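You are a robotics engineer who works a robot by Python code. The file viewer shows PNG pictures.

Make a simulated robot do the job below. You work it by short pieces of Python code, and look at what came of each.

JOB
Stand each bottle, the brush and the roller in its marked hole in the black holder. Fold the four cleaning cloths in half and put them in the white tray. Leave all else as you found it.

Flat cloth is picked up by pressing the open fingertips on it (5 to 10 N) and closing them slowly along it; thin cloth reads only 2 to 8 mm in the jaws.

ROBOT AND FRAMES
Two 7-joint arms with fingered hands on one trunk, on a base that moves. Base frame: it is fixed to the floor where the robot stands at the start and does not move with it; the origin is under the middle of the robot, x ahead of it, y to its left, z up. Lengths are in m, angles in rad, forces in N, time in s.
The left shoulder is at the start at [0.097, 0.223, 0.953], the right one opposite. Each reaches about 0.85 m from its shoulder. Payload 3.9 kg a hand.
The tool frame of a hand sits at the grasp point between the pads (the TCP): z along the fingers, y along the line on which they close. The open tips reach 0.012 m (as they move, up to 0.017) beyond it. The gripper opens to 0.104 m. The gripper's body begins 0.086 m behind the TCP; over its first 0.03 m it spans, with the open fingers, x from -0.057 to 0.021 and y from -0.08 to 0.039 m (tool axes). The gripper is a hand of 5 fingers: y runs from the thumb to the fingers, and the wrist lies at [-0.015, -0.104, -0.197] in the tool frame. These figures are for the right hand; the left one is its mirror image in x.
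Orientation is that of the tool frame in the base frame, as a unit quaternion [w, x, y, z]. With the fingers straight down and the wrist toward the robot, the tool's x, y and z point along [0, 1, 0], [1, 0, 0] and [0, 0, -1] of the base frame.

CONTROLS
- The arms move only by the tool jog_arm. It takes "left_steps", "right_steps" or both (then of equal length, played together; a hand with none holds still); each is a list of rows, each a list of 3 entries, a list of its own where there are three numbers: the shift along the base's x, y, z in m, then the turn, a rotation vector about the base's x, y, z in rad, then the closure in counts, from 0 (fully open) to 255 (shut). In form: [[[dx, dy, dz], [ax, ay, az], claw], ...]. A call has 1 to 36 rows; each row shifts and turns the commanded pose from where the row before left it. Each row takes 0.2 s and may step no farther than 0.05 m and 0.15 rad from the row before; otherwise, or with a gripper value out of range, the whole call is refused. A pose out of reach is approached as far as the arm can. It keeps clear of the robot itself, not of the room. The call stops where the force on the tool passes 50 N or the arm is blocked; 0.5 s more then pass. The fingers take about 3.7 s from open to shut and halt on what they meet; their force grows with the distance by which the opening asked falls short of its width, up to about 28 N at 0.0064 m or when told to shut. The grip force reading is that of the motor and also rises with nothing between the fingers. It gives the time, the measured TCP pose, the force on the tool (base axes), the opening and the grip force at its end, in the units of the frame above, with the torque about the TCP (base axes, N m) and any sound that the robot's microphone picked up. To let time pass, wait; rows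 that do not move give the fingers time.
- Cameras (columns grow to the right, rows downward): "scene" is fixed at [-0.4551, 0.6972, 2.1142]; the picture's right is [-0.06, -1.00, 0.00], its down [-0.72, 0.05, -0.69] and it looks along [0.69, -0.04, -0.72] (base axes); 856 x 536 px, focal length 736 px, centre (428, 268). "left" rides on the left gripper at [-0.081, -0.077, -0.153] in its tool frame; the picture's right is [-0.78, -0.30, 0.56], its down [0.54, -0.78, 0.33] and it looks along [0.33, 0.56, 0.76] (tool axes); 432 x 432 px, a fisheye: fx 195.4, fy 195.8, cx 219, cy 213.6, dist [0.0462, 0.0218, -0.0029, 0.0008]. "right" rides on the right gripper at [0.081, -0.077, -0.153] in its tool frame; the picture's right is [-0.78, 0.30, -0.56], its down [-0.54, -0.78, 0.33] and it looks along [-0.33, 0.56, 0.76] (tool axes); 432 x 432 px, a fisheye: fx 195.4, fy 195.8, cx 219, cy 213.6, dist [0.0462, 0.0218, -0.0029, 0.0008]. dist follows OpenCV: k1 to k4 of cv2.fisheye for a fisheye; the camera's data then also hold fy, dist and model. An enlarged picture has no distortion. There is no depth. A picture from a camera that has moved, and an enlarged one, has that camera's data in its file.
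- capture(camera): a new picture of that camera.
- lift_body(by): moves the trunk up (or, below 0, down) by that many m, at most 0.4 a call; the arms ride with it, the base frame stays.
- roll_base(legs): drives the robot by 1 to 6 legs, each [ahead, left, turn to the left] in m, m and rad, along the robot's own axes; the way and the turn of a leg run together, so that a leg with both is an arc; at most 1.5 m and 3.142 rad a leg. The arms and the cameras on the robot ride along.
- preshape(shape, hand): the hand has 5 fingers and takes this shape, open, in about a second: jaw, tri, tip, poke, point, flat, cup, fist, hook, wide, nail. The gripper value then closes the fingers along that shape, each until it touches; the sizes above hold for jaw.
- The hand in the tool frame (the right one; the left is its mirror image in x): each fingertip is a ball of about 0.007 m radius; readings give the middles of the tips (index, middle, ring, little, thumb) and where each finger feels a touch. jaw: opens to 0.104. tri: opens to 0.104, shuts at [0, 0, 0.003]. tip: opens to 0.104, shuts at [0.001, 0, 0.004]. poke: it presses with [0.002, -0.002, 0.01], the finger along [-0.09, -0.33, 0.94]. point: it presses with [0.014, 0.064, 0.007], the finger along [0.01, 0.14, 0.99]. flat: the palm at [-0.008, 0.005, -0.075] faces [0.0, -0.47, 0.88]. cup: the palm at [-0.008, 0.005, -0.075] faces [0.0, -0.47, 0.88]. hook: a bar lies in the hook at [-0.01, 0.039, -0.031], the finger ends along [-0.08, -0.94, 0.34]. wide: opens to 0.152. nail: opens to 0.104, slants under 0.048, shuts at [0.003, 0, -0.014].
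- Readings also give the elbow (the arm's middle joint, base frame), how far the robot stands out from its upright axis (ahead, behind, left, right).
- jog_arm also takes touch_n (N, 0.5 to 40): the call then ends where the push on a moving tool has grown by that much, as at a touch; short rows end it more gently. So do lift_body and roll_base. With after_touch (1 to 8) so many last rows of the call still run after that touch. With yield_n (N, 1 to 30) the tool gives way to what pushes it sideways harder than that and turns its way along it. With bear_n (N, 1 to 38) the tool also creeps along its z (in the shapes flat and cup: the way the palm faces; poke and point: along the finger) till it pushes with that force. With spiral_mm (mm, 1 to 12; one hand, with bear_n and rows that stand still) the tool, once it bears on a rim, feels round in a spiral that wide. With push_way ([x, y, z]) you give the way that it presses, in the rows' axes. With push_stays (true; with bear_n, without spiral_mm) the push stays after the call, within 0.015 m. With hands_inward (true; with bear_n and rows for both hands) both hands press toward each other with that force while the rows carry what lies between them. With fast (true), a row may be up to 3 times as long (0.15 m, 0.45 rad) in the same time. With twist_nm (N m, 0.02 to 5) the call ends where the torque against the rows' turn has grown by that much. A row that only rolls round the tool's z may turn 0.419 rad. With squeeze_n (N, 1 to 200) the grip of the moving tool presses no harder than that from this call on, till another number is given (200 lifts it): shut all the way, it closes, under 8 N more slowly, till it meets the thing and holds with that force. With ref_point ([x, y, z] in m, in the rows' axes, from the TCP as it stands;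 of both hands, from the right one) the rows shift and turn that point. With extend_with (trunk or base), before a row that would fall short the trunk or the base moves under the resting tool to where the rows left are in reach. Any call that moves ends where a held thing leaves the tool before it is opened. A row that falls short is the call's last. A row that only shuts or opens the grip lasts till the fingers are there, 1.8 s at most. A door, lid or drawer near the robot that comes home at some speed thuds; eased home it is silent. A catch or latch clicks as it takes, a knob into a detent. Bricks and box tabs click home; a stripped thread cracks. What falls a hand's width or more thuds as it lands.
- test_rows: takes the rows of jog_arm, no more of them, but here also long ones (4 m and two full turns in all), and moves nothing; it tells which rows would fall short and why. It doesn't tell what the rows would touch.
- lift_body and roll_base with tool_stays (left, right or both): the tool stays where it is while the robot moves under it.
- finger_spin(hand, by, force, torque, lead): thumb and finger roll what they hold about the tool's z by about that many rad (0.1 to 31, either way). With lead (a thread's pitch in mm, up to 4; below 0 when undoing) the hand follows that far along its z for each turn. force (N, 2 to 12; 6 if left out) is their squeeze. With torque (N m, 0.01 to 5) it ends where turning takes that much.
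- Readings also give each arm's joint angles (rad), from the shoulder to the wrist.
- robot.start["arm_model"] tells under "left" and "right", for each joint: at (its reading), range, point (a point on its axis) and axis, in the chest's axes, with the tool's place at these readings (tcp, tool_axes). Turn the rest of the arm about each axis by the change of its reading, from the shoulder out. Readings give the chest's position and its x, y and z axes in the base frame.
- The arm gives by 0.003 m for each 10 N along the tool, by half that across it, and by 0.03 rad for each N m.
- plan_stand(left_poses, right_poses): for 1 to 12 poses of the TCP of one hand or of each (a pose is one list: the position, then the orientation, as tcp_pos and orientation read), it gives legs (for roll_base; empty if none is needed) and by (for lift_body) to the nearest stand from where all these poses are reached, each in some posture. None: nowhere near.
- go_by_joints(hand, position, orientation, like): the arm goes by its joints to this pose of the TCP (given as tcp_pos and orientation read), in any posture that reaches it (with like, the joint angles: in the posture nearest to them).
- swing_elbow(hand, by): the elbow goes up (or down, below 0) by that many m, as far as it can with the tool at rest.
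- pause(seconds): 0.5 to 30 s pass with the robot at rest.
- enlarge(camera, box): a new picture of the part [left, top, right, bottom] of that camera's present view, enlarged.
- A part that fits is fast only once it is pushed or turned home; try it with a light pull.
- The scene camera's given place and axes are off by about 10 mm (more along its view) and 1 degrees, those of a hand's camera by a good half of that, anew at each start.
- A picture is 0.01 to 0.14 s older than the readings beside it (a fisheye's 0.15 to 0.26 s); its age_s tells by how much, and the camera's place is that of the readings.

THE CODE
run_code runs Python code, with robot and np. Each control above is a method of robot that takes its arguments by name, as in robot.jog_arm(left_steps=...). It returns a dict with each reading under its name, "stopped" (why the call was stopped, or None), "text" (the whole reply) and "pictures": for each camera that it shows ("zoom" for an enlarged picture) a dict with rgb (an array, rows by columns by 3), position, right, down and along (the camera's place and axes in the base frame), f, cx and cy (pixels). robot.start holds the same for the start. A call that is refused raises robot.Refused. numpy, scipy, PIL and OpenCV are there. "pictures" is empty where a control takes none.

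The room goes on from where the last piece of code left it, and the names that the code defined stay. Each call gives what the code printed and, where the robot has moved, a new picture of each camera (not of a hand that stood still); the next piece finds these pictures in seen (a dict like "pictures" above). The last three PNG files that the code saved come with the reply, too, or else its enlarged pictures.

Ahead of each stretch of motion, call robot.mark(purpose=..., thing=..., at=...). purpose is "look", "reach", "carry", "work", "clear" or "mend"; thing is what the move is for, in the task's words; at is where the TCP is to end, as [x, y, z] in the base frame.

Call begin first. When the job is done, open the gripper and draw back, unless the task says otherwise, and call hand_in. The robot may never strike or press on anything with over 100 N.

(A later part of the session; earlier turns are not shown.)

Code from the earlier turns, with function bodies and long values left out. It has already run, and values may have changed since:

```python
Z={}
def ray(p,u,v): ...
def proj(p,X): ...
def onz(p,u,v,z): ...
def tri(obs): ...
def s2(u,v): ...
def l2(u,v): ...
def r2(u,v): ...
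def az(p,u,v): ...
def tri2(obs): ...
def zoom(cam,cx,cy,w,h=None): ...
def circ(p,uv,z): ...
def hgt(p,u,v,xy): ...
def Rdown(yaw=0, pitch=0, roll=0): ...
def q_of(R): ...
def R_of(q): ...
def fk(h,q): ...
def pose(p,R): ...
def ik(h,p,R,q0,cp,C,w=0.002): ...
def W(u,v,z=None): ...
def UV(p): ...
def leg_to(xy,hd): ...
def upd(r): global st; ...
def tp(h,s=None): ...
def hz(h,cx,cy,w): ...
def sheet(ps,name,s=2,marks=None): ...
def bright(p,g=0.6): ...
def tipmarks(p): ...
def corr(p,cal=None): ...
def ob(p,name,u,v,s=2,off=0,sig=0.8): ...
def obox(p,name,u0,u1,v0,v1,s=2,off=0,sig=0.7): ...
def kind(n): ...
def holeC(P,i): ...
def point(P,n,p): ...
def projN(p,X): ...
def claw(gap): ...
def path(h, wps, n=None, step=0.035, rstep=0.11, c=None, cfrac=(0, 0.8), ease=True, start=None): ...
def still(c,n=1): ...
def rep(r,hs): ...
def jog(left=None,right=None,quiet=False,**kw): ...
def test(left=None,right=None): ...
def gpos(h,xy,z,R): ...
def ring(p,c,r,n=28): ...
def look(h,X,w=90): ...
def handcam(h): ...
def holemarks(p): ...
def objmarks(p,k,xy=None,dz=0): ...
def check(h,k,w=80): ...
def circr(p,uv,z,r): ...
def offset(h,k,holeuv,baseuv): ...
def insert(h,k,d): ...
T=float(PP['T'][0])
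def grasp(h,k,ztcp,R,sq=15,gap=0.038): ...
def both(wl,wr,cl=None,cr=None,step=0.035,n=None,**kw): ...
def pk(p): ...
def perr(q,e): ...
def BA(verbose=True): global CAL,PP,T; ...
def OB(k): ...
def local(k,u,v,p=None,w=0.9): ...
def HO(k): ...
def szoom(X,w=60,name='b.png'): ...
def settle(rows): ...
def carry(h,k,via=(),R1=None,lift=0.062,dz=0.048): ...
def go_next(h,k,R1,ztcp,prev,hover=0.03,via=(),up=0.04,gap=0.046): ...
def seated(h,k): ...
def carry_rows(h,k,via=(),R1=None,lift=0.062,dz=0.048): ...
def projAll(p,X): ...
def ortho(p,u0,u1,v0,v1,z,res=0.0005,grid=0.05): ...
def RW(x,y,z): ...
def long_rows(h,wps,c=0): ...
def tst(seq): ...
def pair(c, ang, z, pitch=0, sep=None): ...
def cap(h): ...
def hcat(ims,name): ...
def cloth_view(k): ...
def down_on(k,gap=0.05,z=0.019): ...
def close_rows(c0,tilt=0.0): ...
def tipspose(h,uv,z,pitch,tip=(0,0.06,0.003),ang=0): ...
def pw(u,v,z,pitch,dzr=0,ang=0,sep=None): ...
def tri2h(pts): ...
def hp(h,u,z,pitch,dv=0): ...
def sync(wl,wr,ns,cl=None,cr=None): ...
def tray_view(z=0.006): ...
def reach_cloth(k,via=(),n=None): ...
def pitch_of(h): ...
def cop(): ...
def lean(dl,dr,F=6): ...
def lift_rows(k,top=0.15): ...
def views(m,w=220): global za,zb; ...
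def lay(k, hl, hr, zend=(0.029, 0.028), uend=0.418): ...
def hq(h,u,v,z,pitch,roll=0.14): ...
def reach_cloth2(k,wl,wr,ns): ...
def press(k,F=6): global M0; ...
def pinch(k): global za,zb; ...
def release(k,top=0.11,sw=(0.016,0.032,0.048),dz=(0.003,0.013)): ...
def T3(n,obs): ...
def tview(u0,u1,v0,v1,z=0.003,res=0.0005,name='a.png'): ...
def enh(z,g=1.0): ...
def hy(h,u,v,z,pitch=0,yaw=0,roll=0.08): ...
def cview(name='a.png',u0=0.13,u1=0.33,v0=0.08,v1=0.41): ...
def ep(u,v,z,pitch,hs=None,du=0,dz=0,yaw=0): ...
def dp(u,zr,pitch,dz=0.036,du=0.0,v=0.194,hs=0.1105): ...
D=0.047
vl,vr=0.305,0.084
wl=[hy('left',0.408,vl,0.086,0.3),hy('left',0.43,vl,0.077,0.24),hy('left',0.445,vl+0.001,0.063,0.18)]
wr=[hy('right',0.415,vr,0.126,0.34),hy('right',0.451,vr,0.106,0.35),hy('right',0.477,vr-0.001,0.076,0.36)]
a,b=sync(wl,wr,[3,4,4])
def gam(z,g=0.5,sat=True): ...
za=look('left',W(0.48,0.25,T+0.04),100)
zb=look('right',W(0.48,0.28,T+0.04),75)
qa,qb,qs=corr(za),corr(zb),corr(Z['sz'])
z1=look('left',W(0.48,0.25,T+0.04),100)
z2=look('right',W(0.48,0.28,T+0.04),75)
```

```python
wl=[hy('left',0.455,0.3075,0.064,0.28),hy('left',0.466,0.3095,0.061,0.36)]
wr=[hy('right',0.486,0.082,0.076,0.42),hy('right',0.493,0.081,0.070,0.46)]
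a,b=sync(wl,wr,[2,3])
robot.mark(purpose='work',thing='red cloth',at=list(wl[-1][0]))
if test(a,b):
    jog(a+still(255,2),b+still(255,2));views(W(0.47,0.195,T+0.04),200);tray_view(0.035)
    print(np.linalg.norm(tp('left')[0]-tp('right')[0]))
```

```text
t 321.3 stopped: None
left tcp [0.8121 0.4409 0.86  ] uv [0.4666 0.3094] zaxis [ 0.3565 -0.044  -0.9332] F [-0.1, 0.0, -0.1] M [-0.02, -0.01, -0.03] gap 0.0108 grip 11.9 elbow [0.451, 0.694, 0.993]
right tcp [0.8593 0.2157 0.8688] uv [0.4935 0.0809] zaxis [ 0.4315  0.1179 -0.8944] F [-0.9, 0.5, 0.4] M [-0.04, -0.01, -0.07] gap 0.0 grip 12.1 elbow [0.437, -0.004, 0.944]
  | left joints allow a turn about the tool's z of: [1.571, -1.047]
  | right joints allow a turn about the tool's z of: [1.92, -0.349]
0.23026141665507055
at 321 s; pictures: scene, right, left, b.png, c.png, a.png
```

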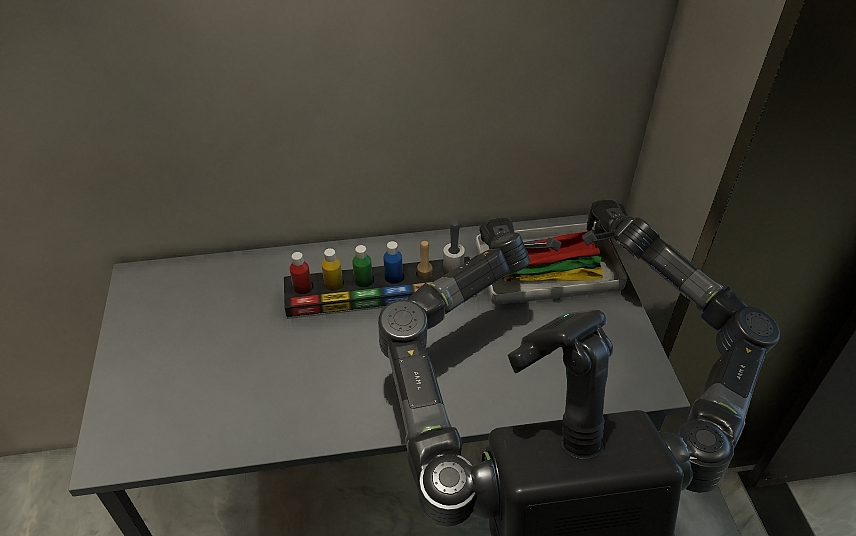

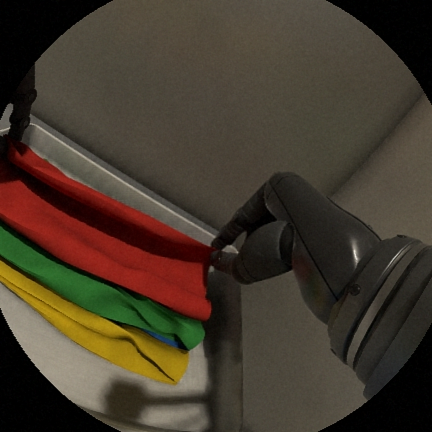

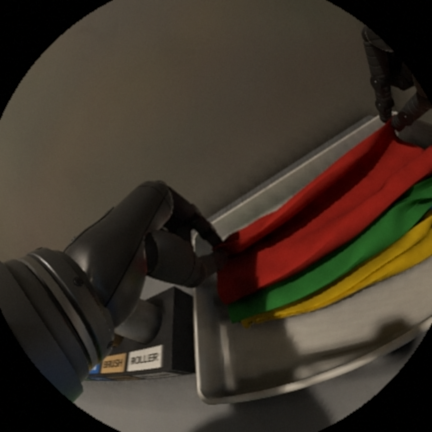

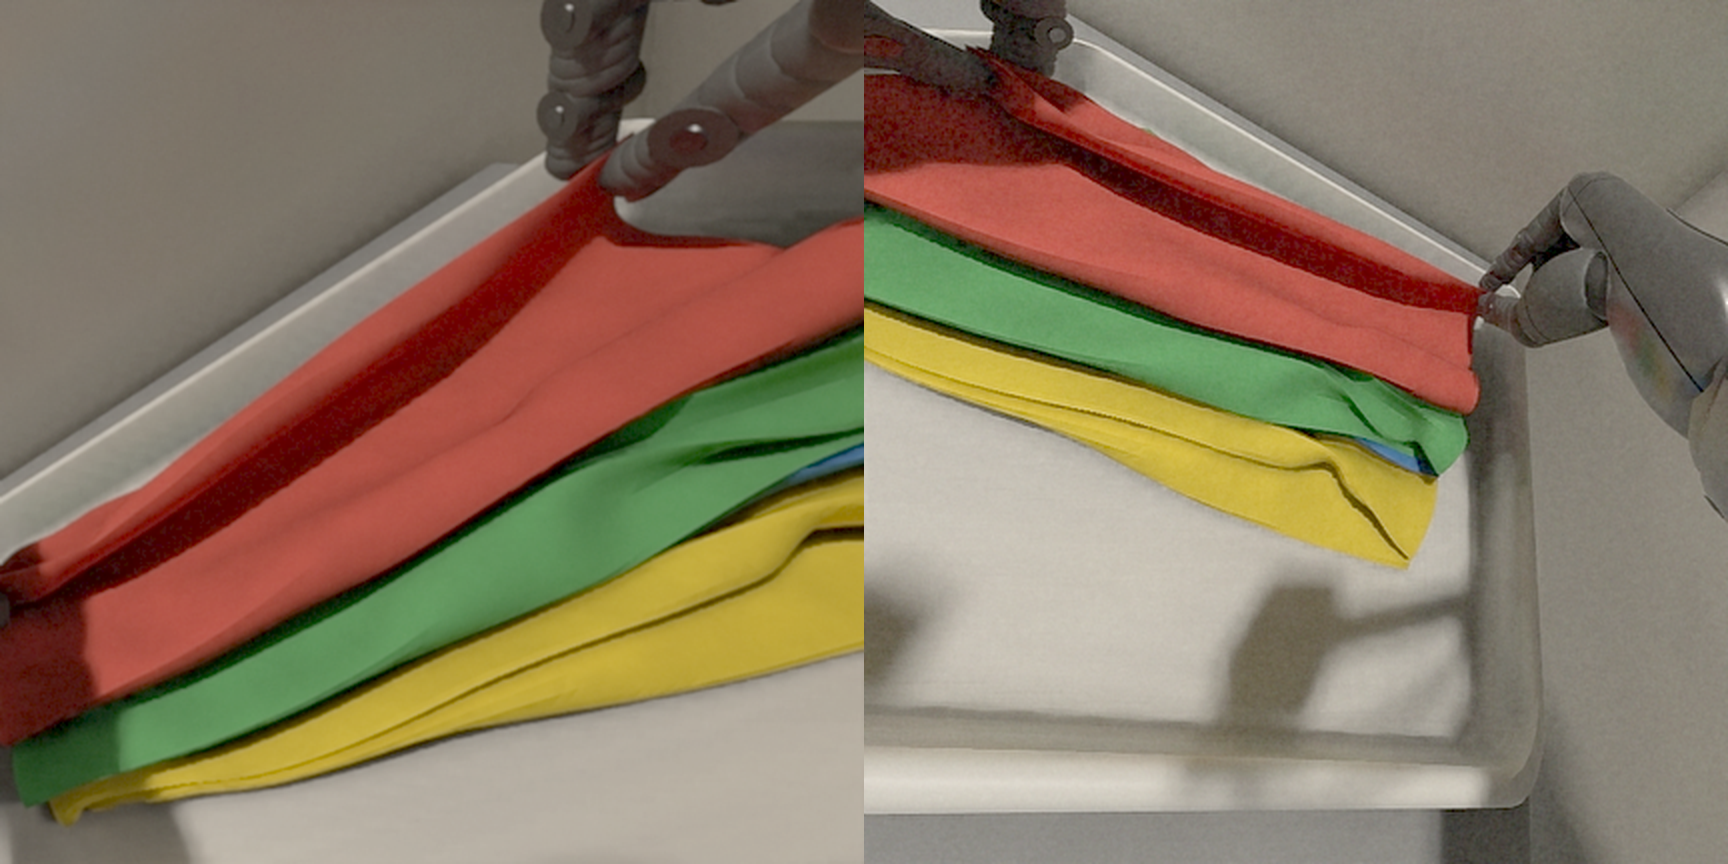

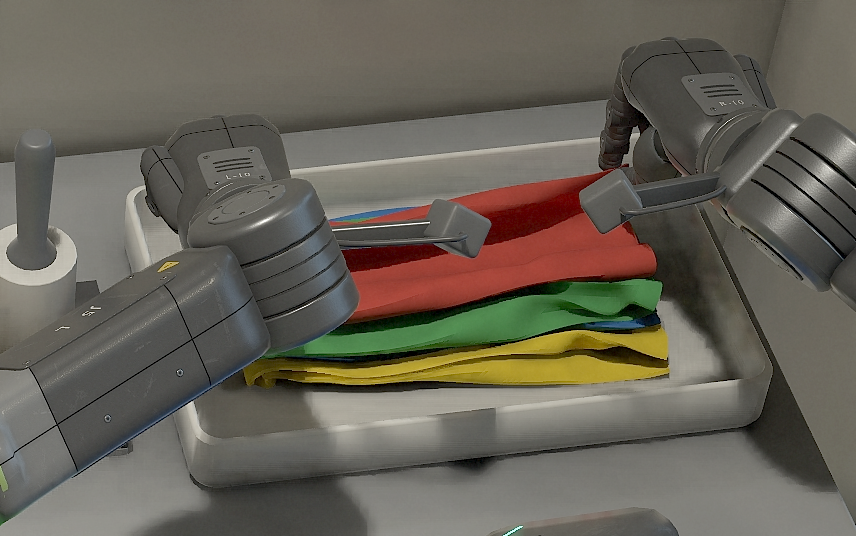

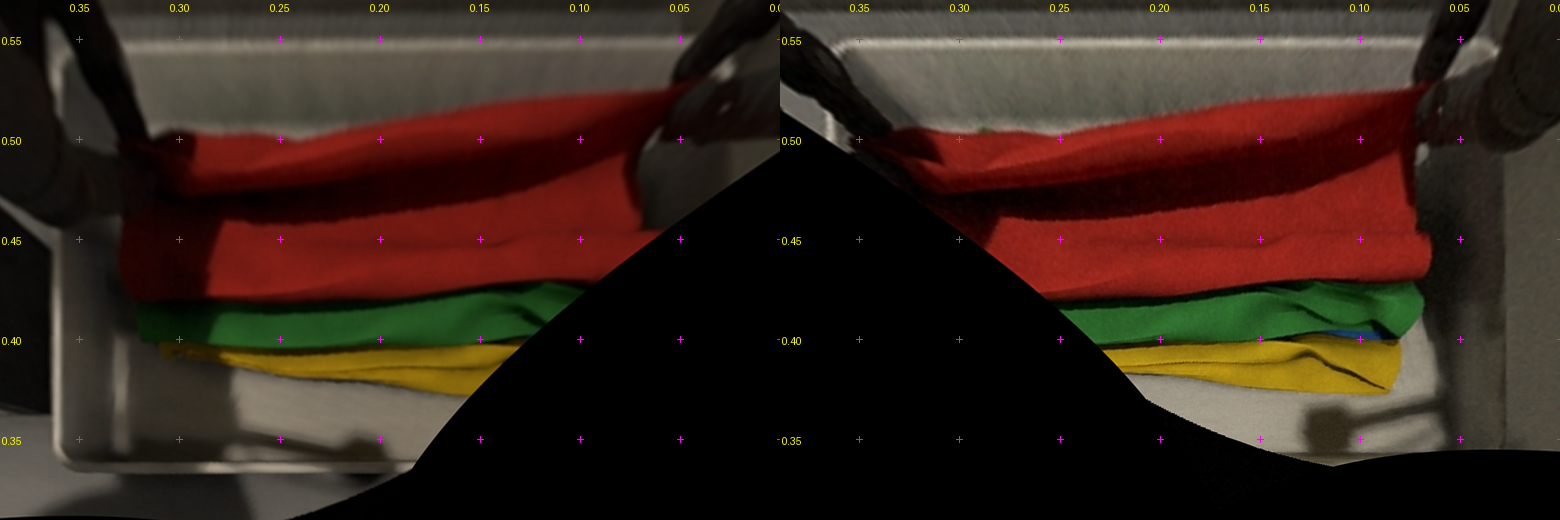

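```python
wl=[hy('left',0.460,0.3095,0.054,0.36),hy('left',0.448,0.3095,0.048,0.34)]
wr=[hy('right',0.488,0.081,0.057,0.46),hy('right',0.473,0.081,0.046,0.42)]
a,b=sync(wl,wr,[3,4])
robot.mark(purpose='work',thing='red cloth',at=list(wl[-1][0]))
if test(a,b):
    jog(a+still(255,2),b+still(255,2));views(W(0.46,0.195,T+0.04),220);tray_view(0.03)
```

```text
t 323.3 stopped: None
left tcp [0.7933 0.4397 0.847 ] uv [0.4478 0.3099] zaxis [ 0.3364 -0.0488 -0.9405] F [0.3, 0.1, 0.2] M [-0.01, 0.06, -0.03] gap 0.0108 grip 12.5 elbow [0.449, 0.704, 0.992]
right tcp [0.8381 0.2135 0.8453] uv [0.4722 0.0806] zaxis [ 0.3974  0.1237 -0.9093] F [-0.5, 0.8, 0.7] M [-0.07, -0.01, -0.1] gap 0.0 grip 11.4 elbow [0.427, -0.017, 0.935]
  | left joints allow a turn about the tool's z of: [1.745, -1.222]
  | right joints allow a turn about the tool's z of: [2.094, -0.349]
at 324 s; pictures: scene, right, left, b.png, c.png, a.png
```

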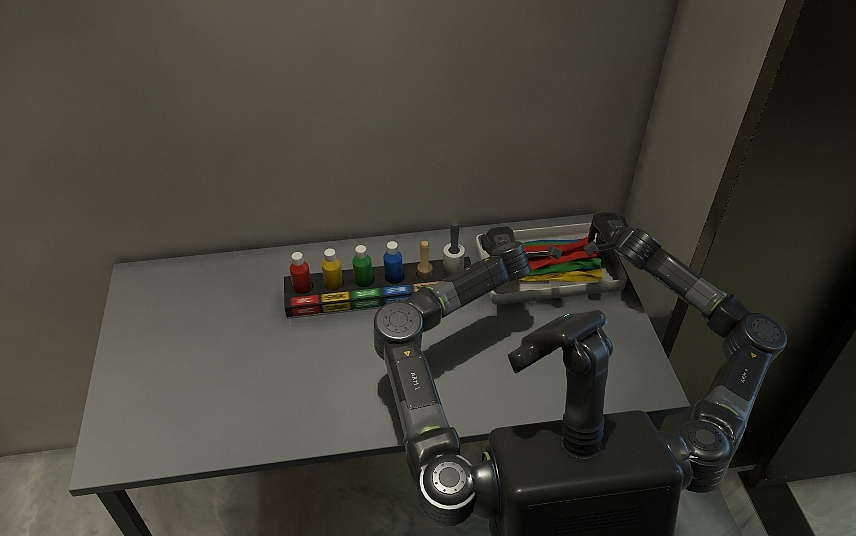

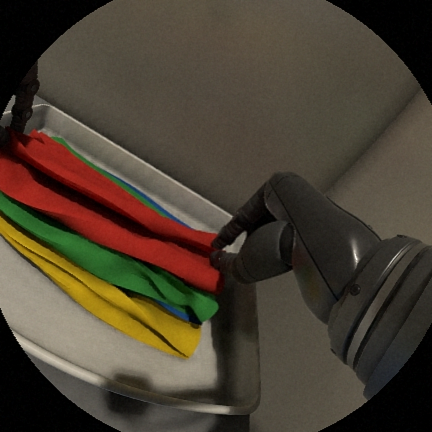

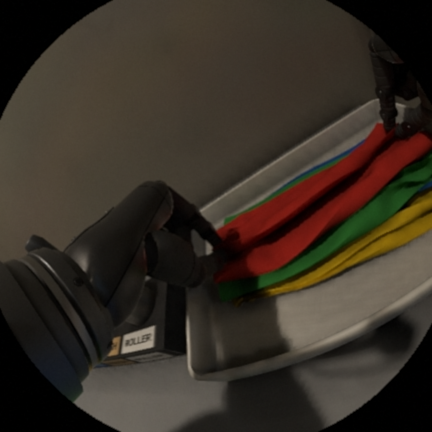

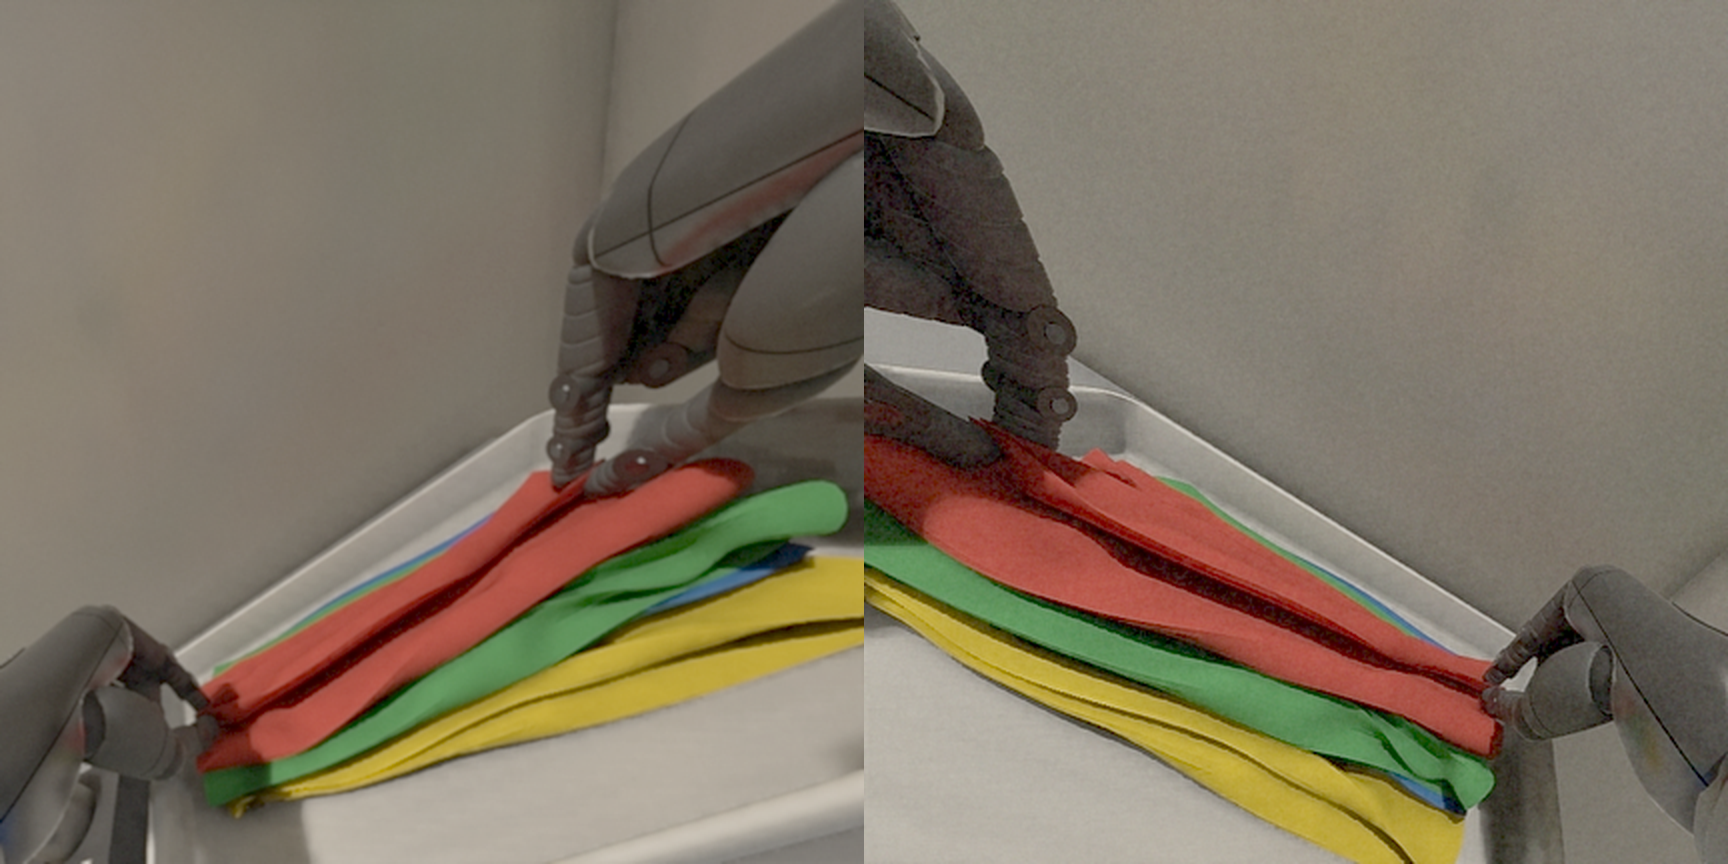

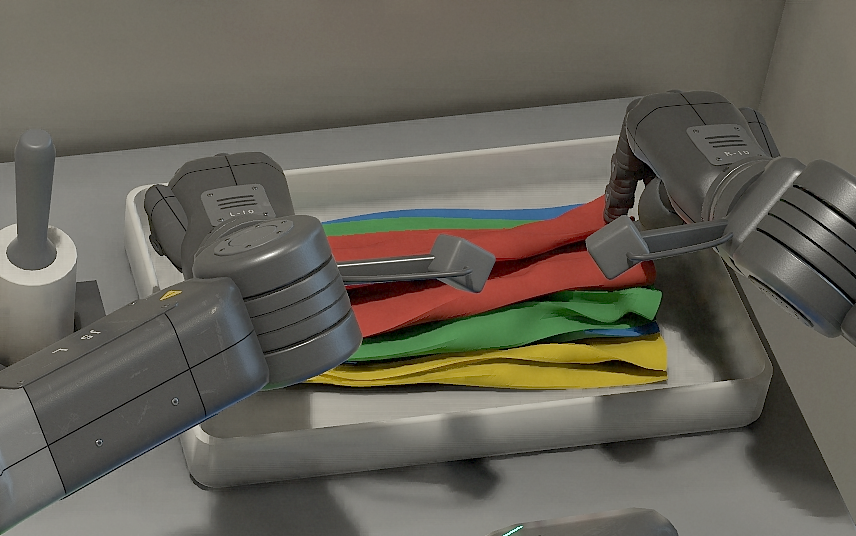

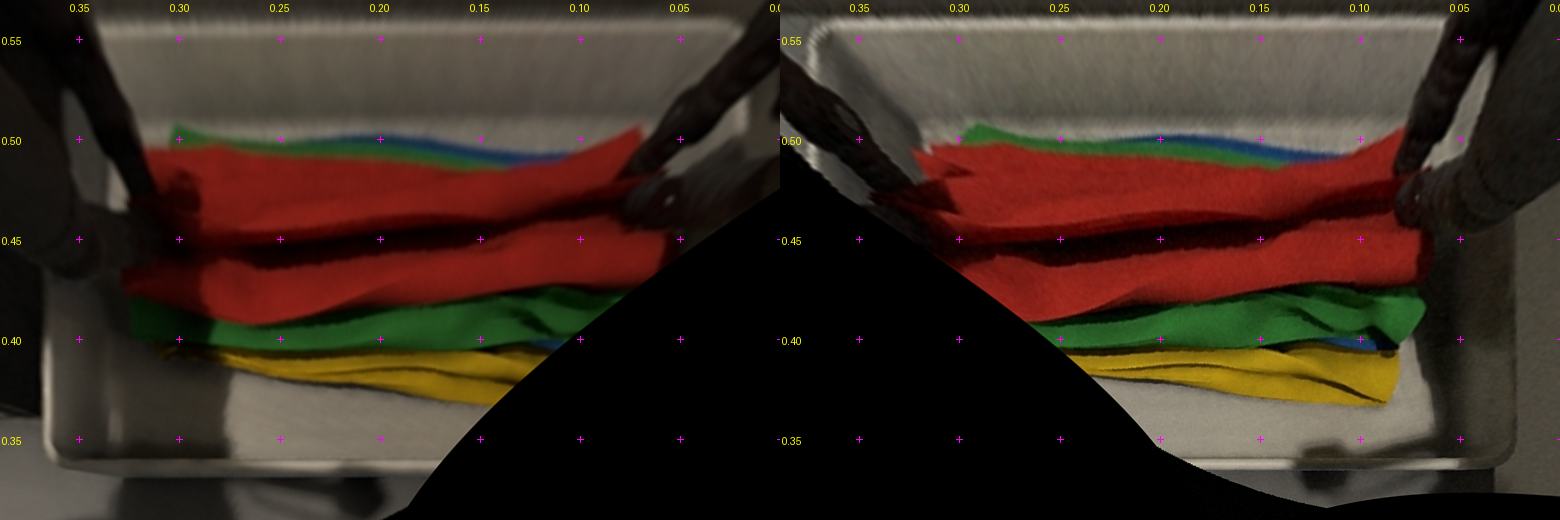

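```python
def tl(l,r_,n=12):
    a,b=sync([l],[r_],[n]);t=robot.test_rows(left_steps=a,right_steps=b)['text'];return t.split('\n')[0][:260]
for u,z,p in [(0.075,0.23,0.0),(0.075,0.23,-0.2),(0.075,0.23,-0.35),(0.09,0.23,-0.2),(0.1,0.21,-0.1),(0.15,0.15,0.0)]:
    l,r_=dp(u,z,p,dz=0.047,v=0.3);print(u,z,p,tl(l,r_))
```

```text
0.075 0.23 0.0 every row is in reach
0.075 0.23 -0.2 every row is in reach
0.075 0.23 -0.35 every row is in reach
0.09 0.23 -0.2 every row is in reach
0.1 0.21 -0.1 every row is in reach
0.15 0.15 0.0 every row is in reach
at 324 s; pictures: scene
```

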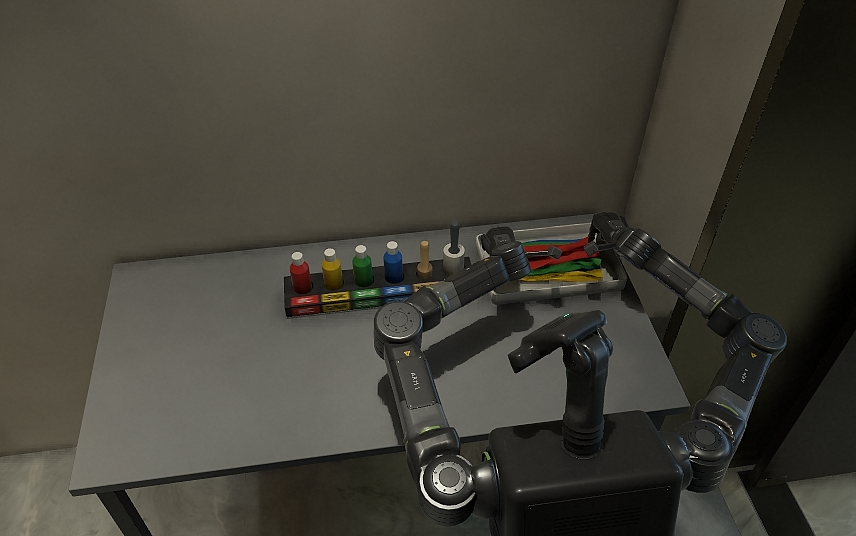

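```python
wl=[hy('left',0.442,0.307,0.075,0.34)];wr=[hy('right',0.455,0.083,0.09,0.40)]
for w in [dp(0.425,0.155,0.36,dz=0.04,v=0.195),dp(0.45,0.225,0.40,dz=0.047,v=0.195),dp(0.45,0.29,0.40,dz=0.047,v=0.198)]:
    wl.append(w[0]);wr.append(w[1])
a,b=sync(wl,wr,[3,4,4,4])
pl=tp('left')[0]+np.cumsum([x[0] for x in a],0);pq=tp('right')[0]+np.cumsum([x[0] for x in b],0);print(np.linalg.norm(pl-pq,axis=1).round(4))
robot.mark(purpose='mend',thing='red cloth',at=list(wl[-1][0]))
if test(a,b):
    jog(a+still(255,2),b+still(255,2))
    m=(tp('left')[0]+tp('right')[0])/2-[0,0,0.12]
    za=look('left',m,220);zb=look('right',m,220);sheet([bright(za,0.5),bright(zb,0.5)],'b.png');szoom(W(0.45,0.2,T+0.1),220,'c.png')
for u,z,p in [(0.04,0.225,0.0),(0.04,0.225,-0.15),(0.055,0.225,-0.1),(0.1,0.165,-0.05)]:
    l,r_=dp(u,z,p,dz=0.047,v=0.28);print(u,z,p,tl(l,r_))
```

```text
[0.2282 0.2263 0.2249 0.224  0.2237 0.2239 0.2246 0.2252 0.2256 0.2258 0.2259 0.2261 0.2261 0.2261 0.2259]
t 327.3 stopped: None
left tcp [0.7955 0.4381 1.0419] uv [0.4498 0.3081] zaxis [ 0.3927 -0.049  -0.9184] F [-0.1, 0.5, 0.2] M [-0.04, 0.04, -0.05] gap 0.0108 grip 12.2 elbow [0.431, 0.672, 1.083]
right tcp [0.8163 0.2187 1.0887] uv [0.4509 0.0877] zaxis [ 0.3787  0.1074 -0.9193] F [-0.8, 0.3, 0.1] M [-0.03, -0.04, -0.07] gap 0.0 grip 11.8 elbow [0.442, 0.032, 1.055]
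  | left joints allow a turn about the tool's z of: [1.222, -0.698]
  | right joints allow a turn about the tool's z of: [1.396, -0.175]
0.04 0.225 0.0 left hand would fall short: row 11, 12 (row 11: the arm would meet the robot's body; short by 0.018 m and 0.017 rad; the last pose is in reach with the trunk moved by 0.05 m; with extend_with the robot looks for a place from which the rows are in reach)
0.04 0.225 -0.15 left hand would fall short: row 12 (row 12: the arm would meet the robot's body; short by 0.01 m and 0.017 rad; the last pose is in reach with the trunk moved by 0.05 m; with extend_with the robot looks for a place from which the rows are in reach)
0.055 0.225 -0.1 every row is in reach
0.1 0.165 -0.05 every row is in reach
at 329 s; pictures: scene, right, left, b.png, c.png
```

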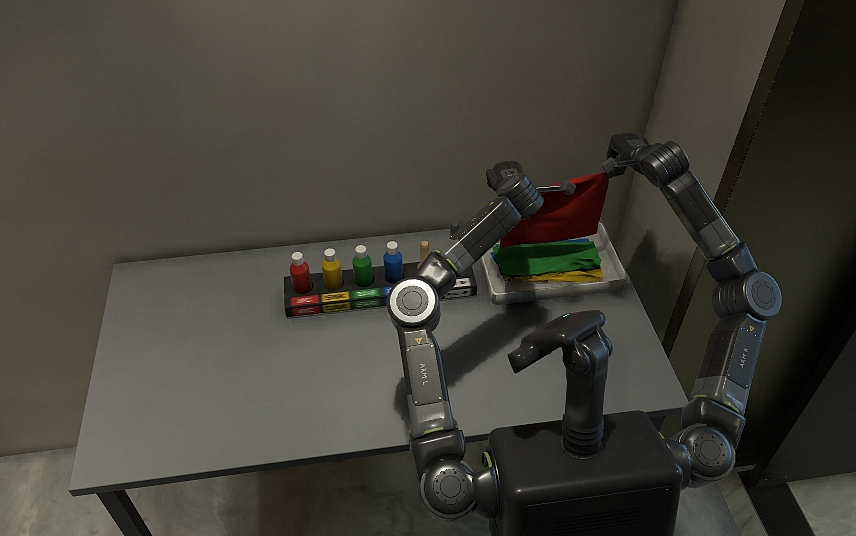

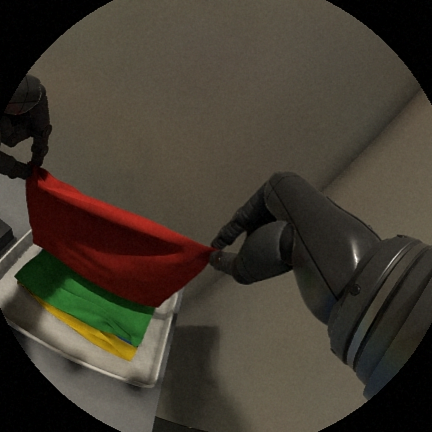

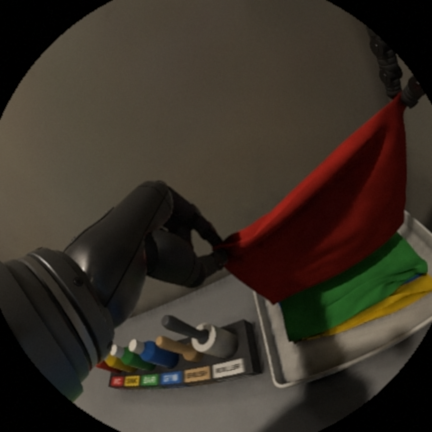

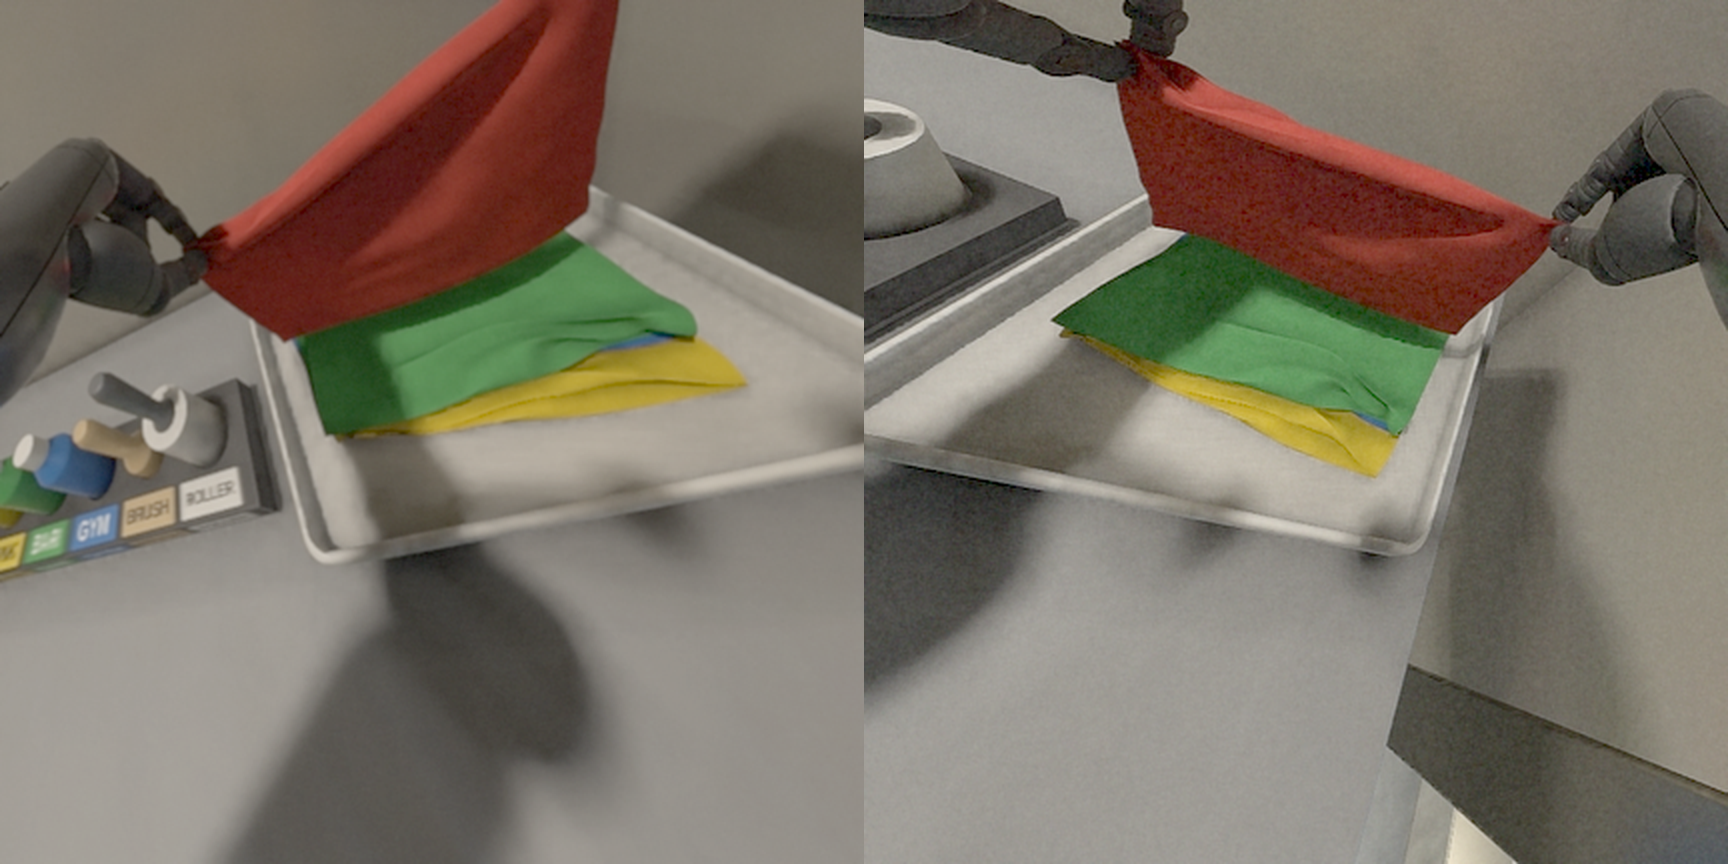

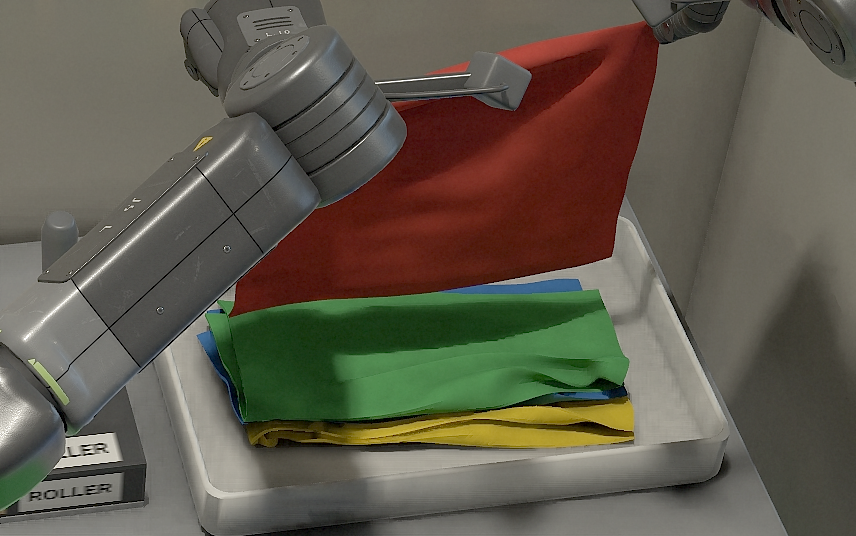

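```python
VV=0.28
wps=[dp(0.29,0.288,0.24,dz=D,v=0.235),dp(0.12,0.268,0.0,dz=D,v=0.275),dp(0.064,0.236,-0.1,dz=D,v=VV)]
a,b=sync([w[0] for w in wps],[w[1] for w in wps],[6,6,6])
robot.mark(purpose='mend',thing='red cloth',at=list(hy('left',0.235,VV+0.1105,0.022)[0]))
ok=test(a,b)
if ok:
    r=jog(a+still(255,1),b+still(255,1));ok=not r['stopped']
if ok:
    wps=[dp(0.068,0.217,-0.1,dz=D,v=VV),dp(0.086,0.205,-0.08,dz=D,v=VV),dp(0.16,0.135,0.0,dz=D,v=VV)]
    wl=[w[0] for w in wps]+[hy('left',0.216,VV+0.1105,0.036,0.05),hy('left',0.235,VV+0.112,0.021,0.05)]
    wr=[w[1] for w in wps]+[hy('right',0.235,VV-0.1105,0.062,0.08),hy('right',0.280,VV-0.111,0.022,0.12)]
    a,b=sync(wl,wr,[2,2,5,5,5])
    if test(a,b):
        jog(a+still(255,2),b+still(255,2));tview(0.02,0.35,0.11,0.45)
        m=W(0.22,VV,T);za=look('left',m,300);zb=look('right',m,300);sheet([bright(za,0.5),bright(zb,0.5)],'b.png')
```

```text
t 333.9 stopped: None
left tcp [0.4045 0.4859 0.9876] uv [0.0647 0.3907] zaxis [-0.0935 -0.085  -0.992 ] F [0.0, 0.0, 0.2] M [0.0, 0.02, 0.0] gap 0.0108 grip 11.8 elbow [0.344, 0.805, 1.135]
right tcp [0.4236 0.2657 1.0356] uv [0.064  0.1697] zaxis [-0.1033  0.0734 -0.9919] F [-0.5, 0.4, 0.0] M [-0.02, -0.06, -0.05] gap 0.0 grip 11.8 elbow [0.355, -0.041, 1.102]
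  | left joints allow a turn about the tool's z of: [4.014, 0.0]
  | right joints allow a turn about the tool's z of: [0.873, -1.222]
t 338.3 stopped: None
left tcp [0.574  0.5022 0.8209] uv [0.235  0.3918] zaxis [ 0.0585 -0.081  -0.995 ] F [-0.4, 0.0, 0.2] M [-0.01, -0.04, 0.0] gap 0.0108 grip 12.0 elbow [0.391, 0.821, 1.023]
right tcp [0.639  0.2833 0.8206] uv [0.2801 0.1679] zaxis [ 0.113   0.0887 -0.9896] F [-0.6, 0.4, 1.0] M [-0.06, -0.02, -0.07] gap 0.0 grip 12.4 elbow [0.405, -0.041, 0.982]
  | left joints allow a turn about the tool's z of: [4.014, -1.745]
  | right joints allow a turn about the tool's z of: [5.411, -0.698]
at 338 s; pictures: scene, right, left, a.png, b.png
```

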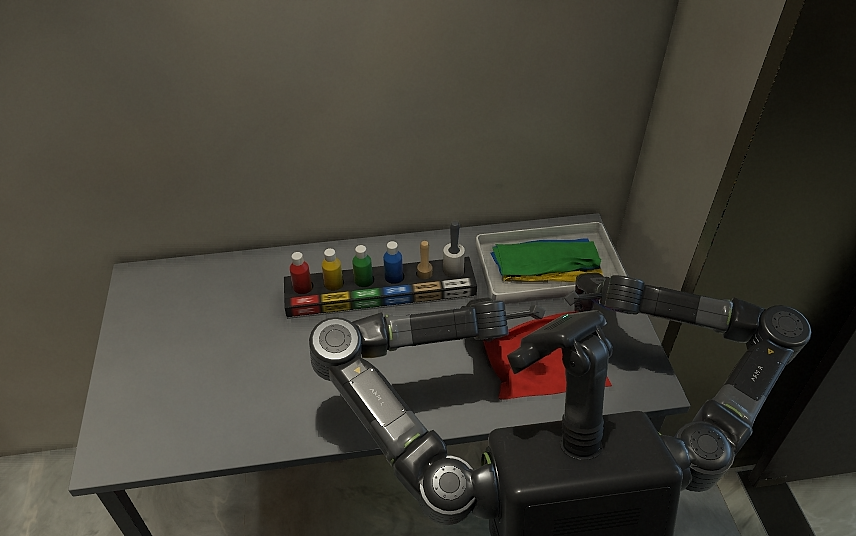

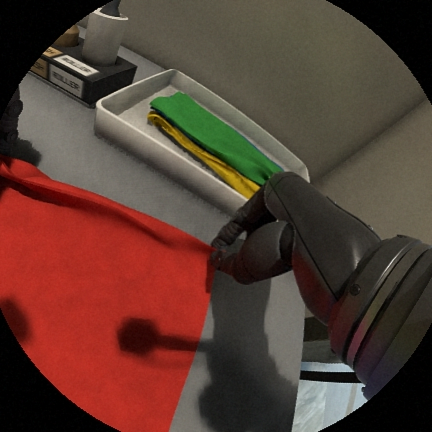

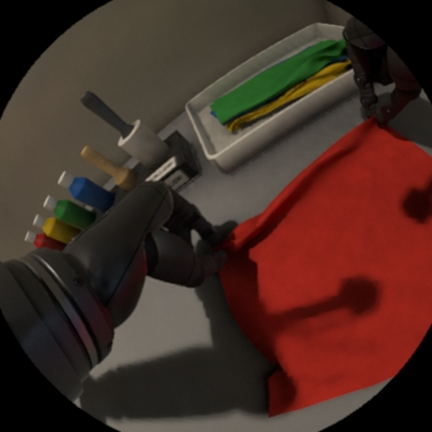

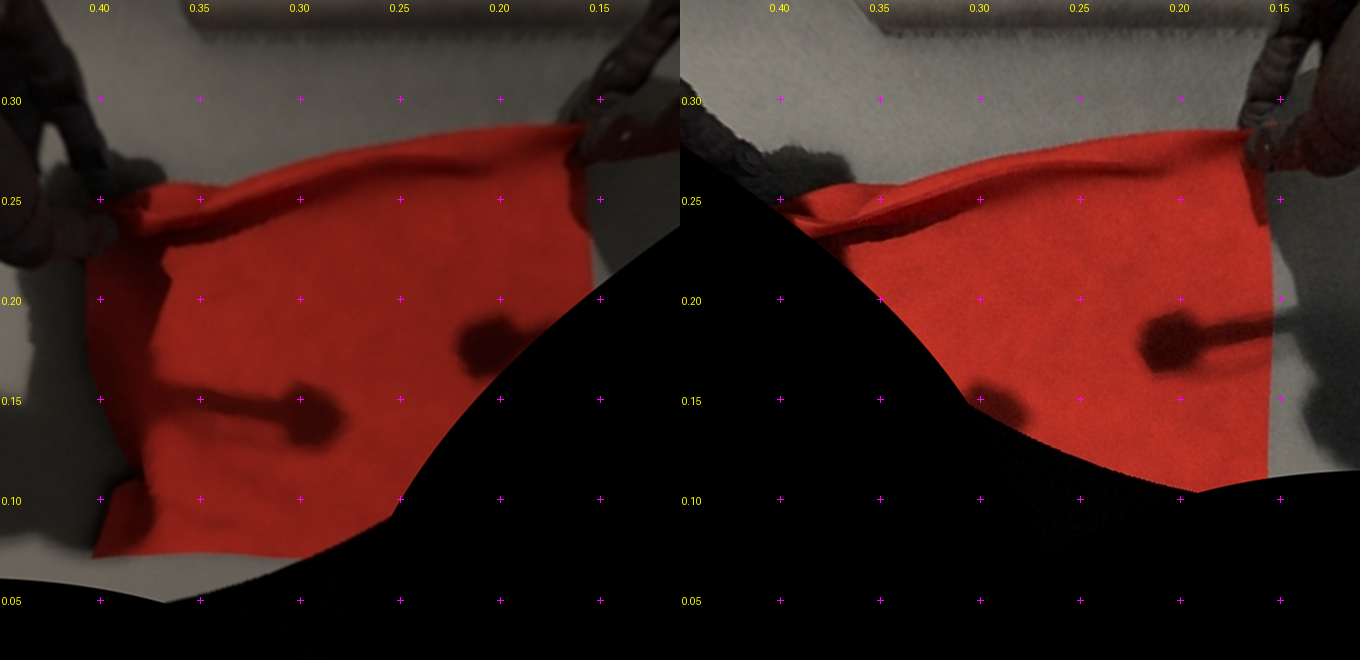

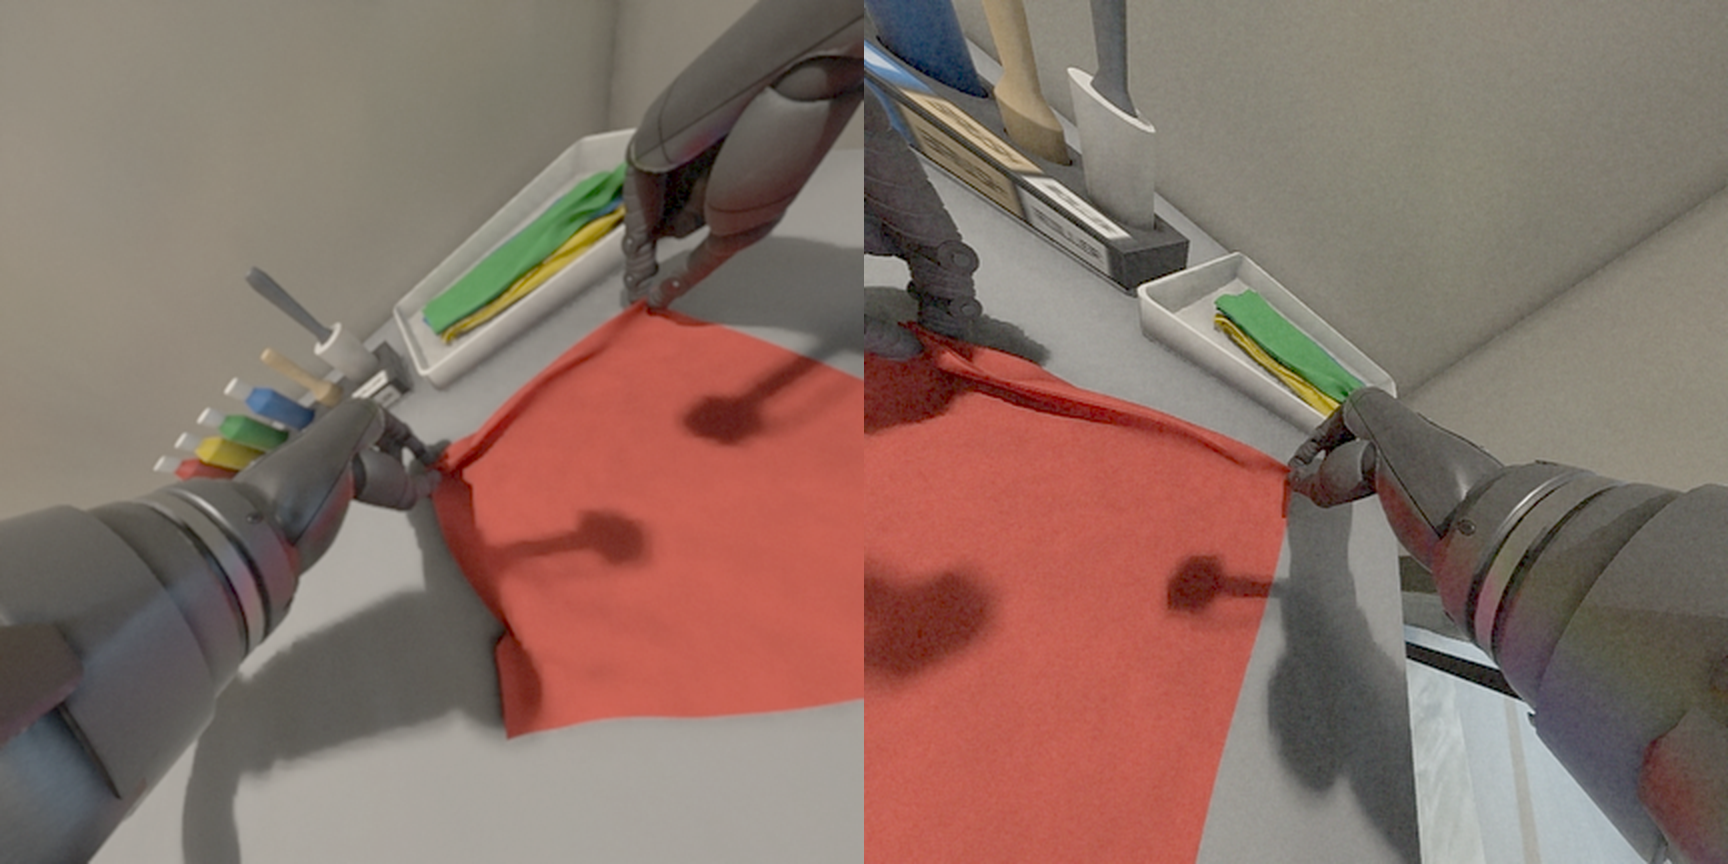

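```python
z1=look('left',W(0.125,0.385,T),70);z2=look('left',W(0.16,0.385,T),140);sheet([gam(z1,0.6),gam(z2,0.6)],'b.png')
szoom(W(0.14,0.385,T),60,'c.png');
```

```text
at 338 s; pictures: b.png, c.png
```

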